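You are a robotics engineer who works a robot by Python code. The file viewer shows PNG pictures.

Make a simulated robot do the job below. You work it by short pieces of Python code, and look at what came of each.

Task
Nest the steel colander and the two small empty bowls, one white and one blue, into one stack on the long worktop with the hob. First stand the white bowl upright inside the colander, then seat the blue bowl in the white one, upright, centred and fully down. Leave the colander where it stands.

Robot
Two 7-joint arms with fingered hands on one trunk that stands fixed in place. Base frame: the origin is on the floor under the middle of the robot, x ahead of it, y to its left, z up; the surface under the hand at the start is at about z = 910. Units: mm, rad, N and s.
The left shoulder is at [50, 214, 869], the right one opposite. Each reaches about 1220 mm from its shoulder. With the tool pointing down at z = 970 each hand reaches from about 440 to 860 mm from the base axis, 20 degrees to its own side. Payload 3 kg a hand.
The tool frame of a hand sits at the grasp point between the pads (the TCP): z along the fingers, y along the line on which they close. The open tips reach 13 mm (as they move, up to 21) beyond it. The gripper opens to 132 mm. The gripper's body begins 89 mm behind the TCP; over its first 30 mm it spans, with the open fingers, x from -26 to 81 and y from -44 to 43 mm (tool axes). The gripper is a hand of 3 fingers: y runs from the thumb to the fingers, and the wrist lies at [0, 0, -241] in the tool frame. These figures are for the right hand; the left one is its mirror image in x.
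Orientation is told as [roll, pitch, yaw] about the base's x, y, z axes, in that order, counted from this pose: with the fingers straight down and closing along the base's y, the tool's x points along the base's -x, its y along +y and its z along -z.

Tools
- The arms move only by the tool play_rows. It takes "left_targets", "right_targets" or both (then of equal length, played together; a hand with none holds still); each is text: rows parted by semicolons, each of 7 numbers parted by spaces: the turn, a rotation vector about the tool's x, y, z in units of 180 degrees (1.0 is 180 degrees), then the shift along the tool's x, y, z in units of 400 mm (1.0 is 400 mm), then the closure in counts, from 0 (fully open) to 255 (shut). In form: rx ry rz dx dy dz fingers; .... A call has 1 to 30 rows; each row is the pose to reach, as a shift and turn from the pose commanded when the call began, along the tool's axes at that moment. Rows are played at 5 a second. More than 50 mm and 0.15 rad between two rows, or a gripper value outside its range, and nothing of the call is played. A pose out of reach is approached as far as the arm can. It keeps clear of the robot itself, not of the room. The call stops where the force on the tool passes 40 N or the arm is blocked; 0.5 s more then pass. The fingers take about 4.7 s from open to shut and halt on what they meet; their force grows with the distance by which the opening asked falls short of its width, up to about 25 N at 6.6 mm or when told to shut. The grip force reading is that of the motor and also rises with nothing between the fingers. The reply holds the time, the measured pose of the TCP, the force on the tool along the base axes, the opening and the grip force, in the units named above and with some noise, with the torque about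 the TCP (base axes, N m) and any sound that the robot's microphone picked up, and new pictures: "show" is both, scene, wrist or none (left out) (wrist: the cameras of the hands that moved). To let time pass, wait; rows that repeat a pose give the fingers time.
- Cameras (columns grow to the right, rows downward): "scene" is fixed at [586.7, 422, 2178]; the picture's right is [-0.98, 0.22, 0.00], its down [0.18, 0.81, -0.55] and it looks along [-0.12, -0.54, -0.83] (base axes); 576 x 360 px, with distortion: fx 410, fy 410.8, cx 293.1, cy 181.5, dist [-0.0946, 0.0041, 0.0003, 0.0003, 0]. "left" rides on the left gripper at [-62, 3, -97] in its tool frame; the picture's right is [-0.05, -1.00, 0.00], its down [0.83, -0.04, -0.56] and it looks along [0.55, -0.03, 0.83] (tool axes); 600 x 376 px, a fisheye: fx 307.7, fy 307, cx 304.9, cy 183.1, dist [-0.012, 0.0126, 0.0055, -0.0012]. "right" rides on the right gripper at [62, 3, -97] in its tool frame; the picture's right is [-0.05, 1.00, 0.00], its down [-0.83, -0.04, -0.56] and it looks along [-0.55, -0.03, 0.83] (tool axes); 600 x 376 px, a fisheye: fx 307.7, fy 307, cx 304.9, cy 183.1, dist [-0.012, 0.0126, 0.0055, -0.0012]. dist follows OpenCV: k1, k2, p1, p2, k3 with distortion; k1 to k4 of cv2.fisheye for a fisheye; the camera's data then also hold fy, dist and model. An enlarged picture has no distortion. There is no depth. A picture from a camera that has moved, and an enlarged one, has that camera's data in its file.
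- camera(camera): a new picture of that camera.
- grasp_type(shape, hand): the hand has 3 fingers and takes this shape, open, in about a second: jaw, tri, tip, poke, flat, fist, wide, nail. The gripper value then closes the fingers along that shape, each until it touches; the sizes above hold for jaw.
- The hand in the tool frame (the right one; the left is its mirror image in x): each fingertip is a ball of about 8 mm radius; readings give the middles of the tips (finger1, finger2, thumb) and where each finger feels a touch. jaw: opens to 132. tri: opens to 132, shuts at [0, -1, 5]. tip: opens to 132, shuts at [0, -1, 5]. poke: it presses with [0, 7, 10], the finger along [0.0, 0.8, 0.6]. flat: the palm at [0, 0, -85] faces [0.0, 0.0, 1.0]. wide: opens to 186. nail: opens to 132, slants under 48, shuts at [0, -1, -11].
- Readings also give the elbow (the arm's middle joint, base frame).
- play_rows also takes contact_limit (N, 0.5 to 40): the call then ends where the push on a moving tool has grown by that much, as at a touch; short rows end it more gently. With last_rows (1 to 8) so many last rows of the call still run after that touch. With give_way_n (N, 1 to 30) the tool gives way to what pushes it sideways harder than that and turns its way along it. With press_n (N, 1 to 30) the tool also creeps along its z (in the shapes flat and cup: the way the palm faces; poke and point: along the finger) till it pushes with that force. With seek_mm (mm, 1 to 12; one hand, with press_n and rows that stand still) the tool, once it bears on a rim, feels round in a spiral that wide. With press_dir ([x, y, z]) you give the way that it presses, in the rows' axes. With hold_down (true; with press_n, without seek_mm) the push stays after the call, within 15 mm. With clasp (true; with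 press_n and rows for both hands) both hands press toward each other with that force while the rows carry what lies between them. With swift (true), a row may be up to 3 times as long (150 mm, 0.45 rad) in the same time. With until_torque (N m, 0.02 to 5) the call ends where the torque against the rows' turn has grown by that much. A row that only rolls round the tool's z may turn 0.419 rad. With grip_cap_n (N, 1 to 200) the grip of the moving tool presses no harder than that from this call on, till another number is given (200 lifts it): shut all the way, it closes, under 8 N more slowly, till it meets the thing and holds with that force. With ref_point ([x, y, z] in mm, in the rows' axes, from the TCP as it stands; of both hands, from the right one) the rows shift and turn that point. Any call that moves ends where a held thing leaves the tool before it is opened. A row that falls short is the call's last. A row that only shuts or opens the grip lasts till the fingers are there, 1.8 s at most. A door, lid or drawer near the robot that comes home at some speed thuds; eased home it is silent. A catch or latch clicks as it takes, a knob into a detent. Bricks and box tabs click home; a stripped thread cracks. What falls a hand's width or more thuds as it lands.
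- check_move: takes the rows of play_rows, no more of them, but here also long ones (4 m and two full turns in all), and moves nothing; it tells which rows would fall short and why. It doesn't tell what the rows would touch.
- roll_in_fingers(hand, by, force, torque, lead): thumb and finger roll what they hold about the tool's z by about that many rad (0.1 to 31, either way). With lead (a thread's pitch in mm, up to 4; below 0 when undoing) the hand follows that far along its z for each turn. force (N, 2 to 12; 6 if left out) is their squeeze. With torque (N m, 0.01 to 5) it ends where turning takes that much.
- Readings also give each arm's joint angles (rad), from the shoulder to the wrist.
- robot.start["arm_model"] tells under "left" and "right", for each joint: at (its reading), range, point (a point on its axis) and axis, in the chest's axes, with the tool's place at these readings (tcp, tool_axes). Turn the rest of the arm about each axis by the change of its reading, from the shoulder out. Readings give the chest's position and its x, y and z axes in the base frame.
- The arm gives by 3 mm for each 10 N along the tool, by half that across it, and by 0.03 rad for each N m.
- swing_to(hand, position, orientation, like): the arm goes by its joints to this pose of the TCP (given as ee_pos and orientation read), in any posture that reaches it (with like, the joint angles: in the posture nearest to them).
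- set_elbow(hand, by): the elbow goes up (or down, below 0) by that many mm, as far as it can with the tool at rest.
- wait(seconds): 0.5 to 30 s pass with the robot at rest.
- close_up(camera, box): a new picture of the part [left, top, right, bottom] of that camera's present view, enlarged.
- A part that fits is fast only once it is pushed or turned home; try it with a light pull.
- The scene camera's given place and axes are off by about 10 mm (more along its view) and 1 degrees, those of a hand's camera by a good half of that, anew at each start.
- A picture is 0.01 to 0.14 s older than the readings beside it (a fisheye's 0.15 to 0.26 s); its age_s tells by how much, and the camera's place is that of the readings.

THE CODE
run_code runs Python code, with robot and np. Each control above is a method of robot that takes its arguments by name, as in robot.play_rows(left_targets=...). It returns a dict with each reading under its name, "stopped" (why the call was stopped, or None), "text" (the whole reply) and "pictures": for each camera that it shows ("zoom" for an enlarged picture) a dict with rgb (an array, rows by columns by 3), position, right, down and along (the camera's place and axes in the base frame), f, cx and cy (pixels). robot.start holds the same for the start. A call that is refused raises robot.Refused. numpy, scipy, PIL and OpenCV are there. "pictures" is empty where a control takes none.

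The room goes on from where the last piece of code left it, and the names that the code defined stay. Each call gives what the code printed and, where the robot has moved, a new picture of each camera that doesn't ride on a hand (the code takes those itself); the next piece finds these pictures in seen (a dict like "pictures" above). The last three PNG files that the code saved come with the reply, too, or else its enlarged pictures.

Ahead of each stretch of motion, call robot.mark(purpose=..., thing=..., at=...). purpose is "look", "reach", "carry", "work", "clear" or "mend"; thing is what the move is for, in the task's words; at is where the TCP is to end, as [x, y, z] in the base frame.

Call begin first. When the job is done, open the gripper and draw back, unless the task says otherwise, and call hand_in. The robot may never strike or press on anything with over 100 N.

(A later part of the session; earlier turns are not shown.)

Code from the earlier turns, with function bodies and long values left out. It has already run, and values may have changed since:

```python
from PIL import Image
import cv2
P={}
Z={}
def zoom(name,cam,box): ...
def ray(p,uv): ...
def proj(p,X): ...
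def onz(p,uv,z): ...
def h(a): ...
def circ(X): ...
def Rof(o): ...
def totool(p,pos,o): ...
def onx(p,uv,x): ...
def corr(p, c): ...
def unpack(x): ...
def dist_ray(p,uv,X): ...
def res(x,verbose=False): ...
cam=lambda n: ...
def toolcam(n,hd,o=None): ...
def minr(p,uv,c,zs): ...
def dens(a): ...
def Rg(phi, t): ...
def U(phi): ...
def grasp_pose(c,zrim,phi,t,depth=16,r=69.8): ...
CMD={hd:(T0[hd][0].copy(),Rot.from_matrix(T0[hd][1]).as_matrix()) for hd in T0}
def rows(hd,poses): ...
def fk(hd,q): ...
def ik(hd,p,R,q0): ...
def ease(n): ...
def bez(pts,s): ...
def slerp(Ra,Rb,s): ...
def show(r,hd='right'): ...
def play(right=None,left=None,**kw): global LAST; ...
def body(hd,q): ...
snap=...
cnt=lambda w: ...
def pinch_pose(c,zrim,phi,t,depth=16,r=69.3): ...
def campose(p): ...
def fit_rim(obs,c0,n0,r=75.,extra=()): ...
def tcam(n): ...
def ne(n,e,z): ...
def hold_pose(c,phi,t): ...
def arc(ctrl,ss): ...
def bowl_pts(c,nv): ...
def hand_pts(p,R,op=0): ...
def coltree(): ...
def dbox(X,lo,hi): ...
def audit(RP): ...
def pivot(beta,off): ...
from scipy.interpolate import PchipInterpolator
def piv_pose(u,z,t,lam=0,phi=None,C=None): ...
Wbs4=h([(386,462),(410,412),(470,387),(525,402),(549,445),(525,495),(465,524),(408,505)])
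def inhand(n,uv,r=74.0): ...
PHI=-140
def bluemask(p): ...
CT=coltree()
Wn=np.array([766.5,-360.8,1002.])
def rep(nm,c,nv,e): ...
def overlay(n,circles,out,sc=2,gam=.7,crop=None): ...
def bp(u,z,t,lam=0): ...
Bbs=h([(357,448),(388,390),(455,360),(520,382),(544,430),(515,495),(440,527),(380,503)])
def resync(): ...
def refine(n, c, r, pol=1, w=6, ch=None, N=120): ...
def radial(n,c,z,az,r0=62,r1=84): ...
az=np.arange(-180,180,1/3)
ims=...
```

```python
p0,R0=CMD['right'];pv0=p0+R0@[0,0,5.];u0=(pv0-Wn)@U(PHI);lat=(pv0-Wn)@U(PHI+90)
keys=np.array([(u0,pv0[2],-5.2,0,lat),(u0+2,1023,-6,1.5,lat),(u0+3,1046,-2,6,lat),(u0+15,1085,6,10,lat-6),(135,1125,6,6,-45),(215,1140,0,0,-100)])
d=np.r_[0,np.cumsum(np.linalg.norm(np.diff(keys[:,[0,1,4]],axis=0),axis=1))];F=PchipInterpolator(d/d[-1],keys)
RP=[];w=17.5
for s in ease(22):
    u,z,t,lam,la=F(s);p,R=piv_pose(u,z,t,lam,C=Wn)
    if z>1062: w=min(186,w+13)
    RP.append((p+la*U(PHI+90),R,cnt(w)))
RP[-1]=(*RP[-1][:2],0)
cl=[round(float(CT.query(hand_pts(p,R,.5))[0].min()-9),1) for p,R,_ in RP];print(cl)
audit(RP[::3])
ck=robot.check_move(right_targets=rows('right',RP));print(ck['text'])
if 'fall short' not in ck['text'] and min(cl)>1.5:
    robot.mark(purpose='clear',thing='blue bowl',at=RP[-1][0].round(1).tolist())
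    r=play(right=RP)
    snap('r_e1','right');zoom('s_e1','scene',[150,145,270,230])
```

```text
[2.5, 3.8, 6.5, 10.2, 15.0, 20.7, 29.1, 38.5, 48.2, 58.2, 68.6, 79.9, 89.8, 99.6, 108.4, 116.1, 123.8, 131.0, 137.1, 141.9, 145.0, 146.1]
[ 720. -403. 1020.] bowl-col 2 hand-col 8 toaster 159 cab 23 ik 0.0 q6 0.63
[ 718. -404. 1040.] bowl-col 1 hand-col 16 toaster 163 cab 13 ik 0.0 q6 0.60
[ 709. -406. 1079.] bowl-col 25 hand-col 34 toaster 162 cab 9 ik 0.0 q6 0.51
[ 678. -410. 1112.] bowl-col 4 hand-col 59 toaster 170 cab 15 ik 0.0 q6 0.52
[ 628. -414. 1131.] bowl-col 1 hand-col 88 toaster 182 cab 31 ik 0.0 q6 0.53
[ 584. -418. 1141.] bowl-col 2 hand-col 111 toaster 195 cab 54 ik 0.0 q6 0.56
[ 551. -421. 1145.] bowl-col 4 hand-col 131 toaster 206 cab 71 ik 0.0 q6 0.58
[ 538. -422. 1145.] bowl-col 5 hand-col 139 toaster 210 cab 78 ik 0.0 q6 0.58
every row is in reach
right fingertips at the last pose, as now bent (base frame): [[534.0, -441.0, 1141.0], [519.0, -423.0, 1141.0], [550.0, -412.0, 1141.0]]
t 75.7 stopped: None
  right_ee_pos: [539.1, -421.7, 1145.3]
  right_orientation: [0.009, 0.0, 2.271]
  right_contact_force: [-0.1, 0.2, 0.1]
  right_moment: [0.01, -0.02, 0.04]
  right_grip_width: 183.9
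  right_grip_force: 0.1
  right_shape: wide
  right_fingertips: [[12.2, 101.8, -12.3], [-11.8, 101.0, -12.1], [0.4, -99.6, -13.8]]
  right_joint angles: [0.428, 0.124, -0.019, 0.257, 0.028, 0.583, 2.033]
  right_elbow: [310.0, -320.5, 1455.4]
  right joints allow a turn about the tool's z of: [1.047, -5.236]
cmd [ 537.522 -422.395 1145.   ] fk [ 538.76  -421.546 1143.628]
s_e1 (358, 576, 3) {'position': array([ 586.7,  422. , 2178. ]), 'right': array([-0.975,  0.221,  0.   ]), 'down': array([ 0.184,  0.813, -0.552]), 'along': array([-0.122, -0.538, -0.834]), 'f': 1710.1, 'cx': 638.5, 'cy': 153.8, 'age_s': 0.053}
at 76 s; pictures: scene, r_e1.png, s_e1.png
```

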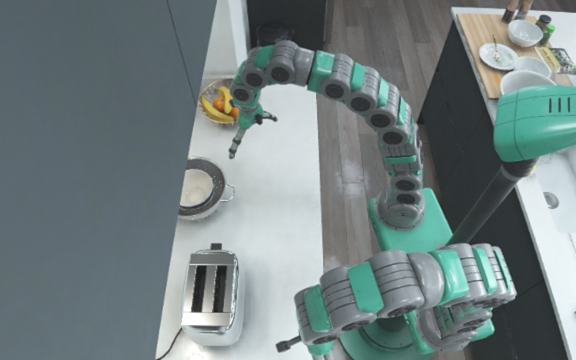

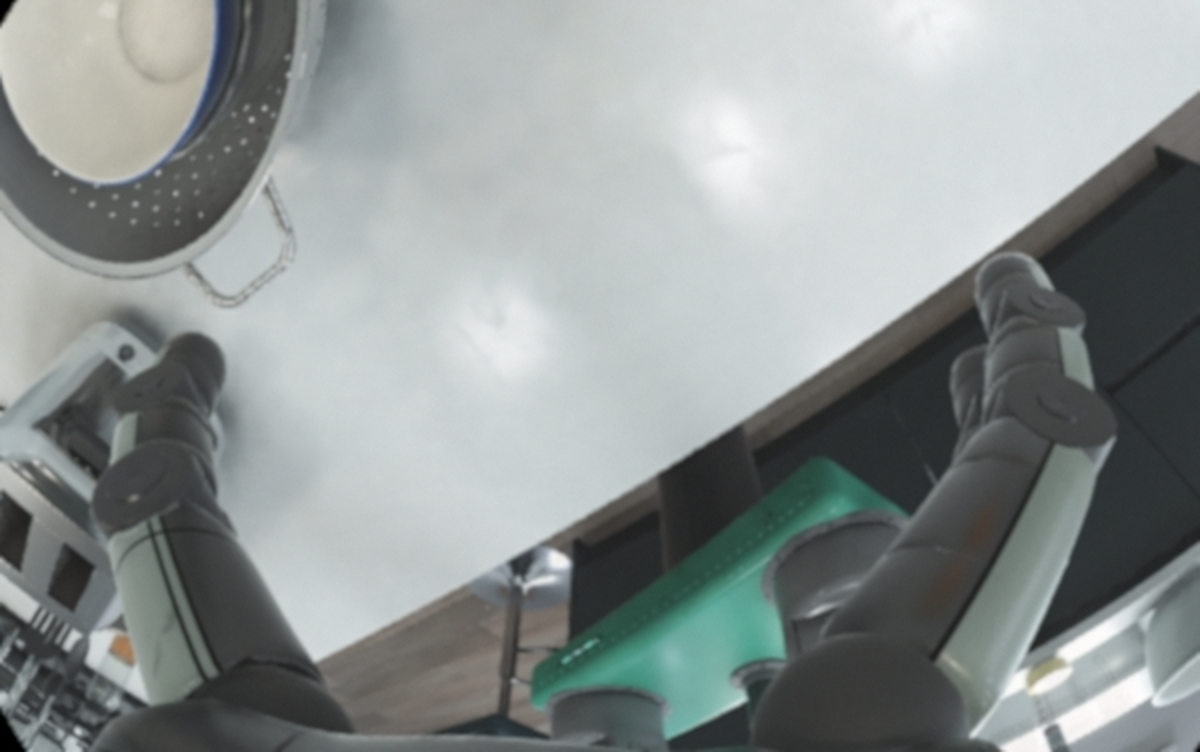

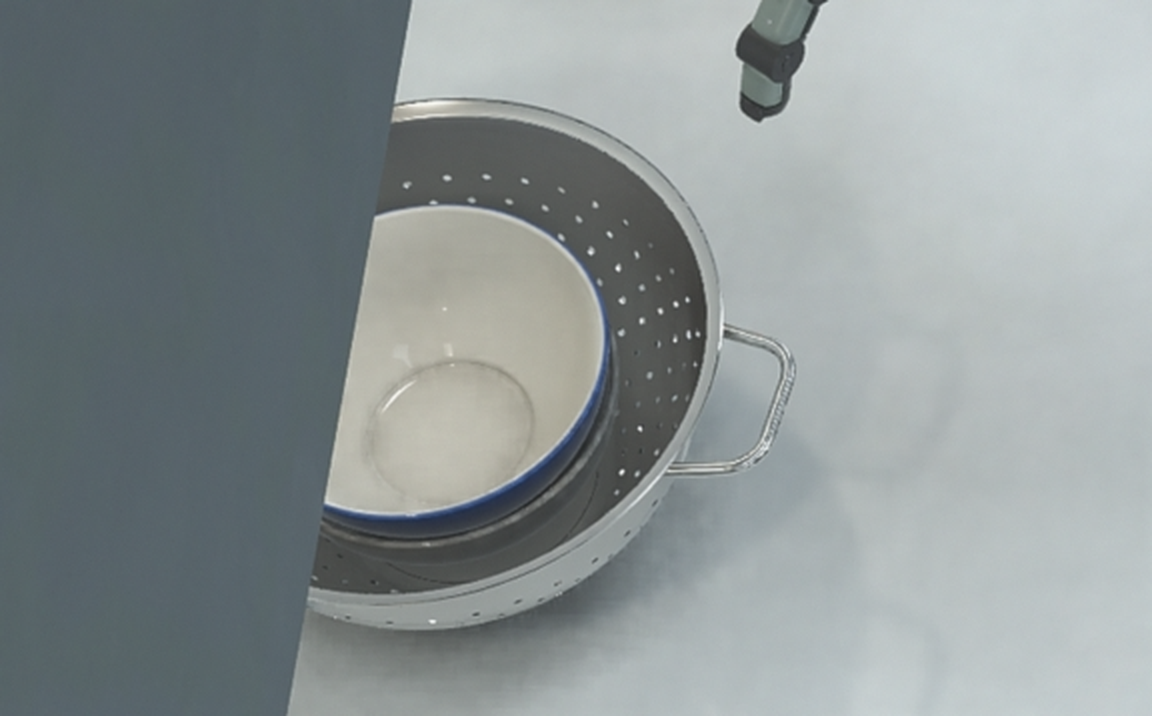

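```python
print('blue now',refine('s_e1',[770.5,-358.5,1026.4],73.5,w=3,ch=0))
Bs=h([(375,216),(445,206),(520,218),(575,258),(604,320),(596,390),(555,452),(490,497),(410,515),(328,504)])
Bbs=h([(368,437),(395,385),(455,360),(510,377),(533,420),(508,473),(445,501),(388,482)])
Br=h([(217,2),(211,70),(188,130),(150,172),(105,184),(60,168),(22,128),(2,80)])
rep('blue',*fit_rim([(cam('r_e1'),Br),(cam('s_e1'),Bs)],[770,-358,1028],[0,0,1],r=73.7,extra=[(cam('s_e1'),Bbs,-58,34.2)]))
zoom('r_e1z','right',[0,0,160,150])
p=snap('s_end','scene')
Image.fromarray(np.concatenate([P['scene']['rgb'][60:,150:340],p['rgb'][60:,150:340]],1)).resize((1140,900),Image.LANCZOS).save('cmp.png')
```

```text
blue now (array([ 770. , -359.7,   73.3,    0.2]), 73)
blue [ 769.528 -359.851 1025.513] u -2.9 lat 1.2 tilt pinch-side-high -0.0 lateral 0.1 rms 0.39
r_e1z (600, 600, 3) {'position': array([ 577.5, -470.3, 1242.6]), 'right': array([-0.798, -0.603,  0.009]), 'down': array([-0.497,  0.667,  0.554]), 'along': array([-0.34 ,  0.438, -0.832]), 'f': 296.0, 'cx': 634.6, 'cy': 634.6, 'age_s': 0.192}
at 76 s; pictures: r_e1z.png, s_end.png, cmp.png
```

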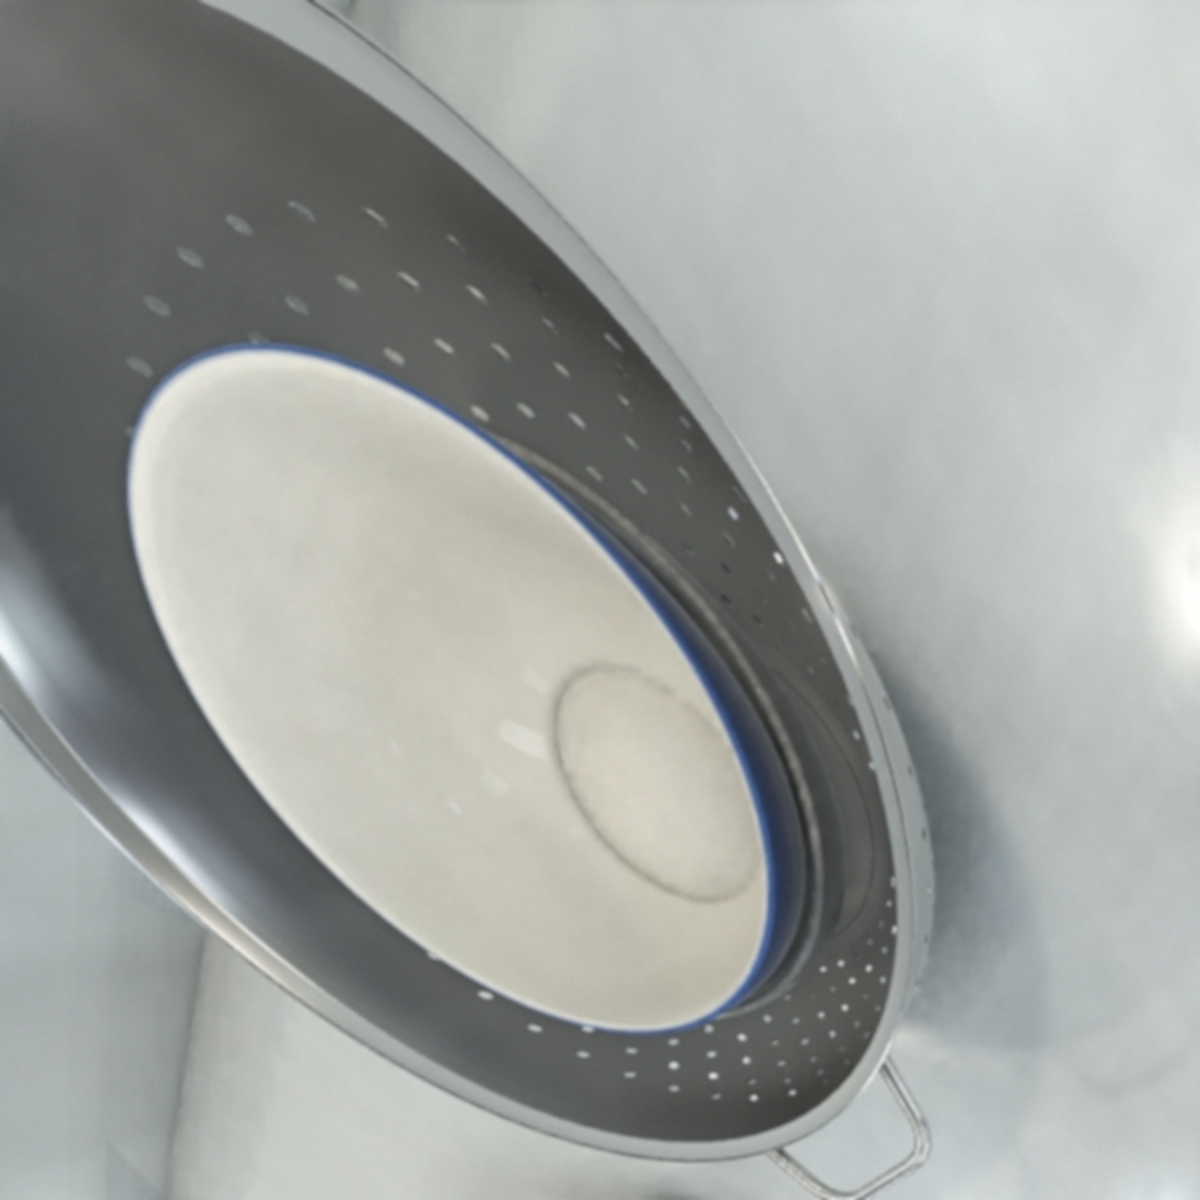

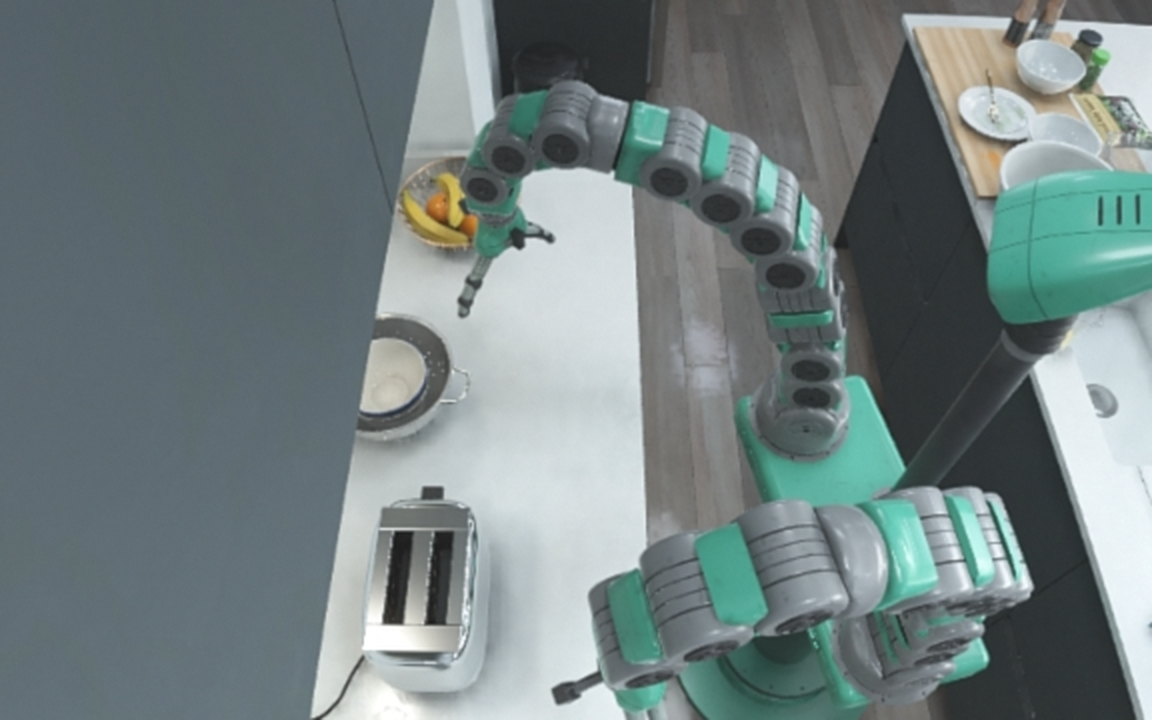

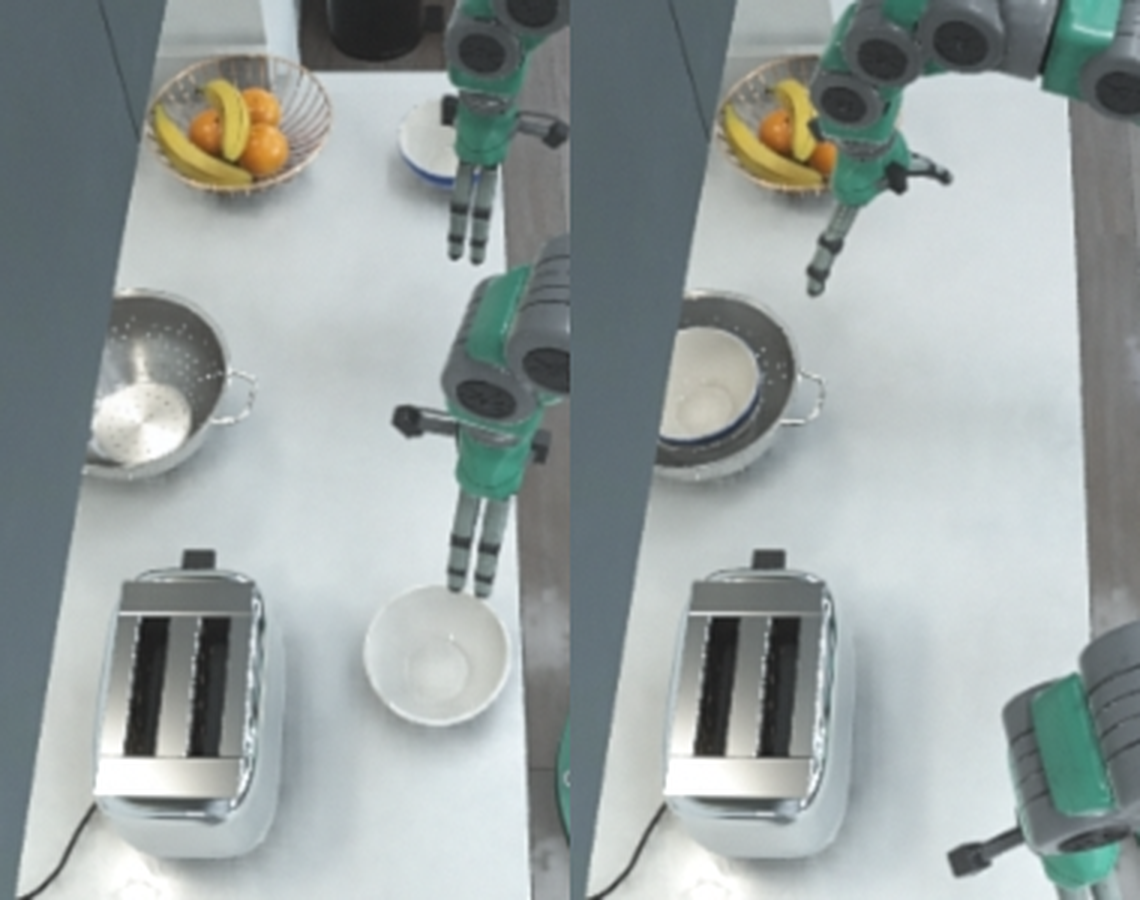

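Request:
hand_in()

```text
Handed in.
```

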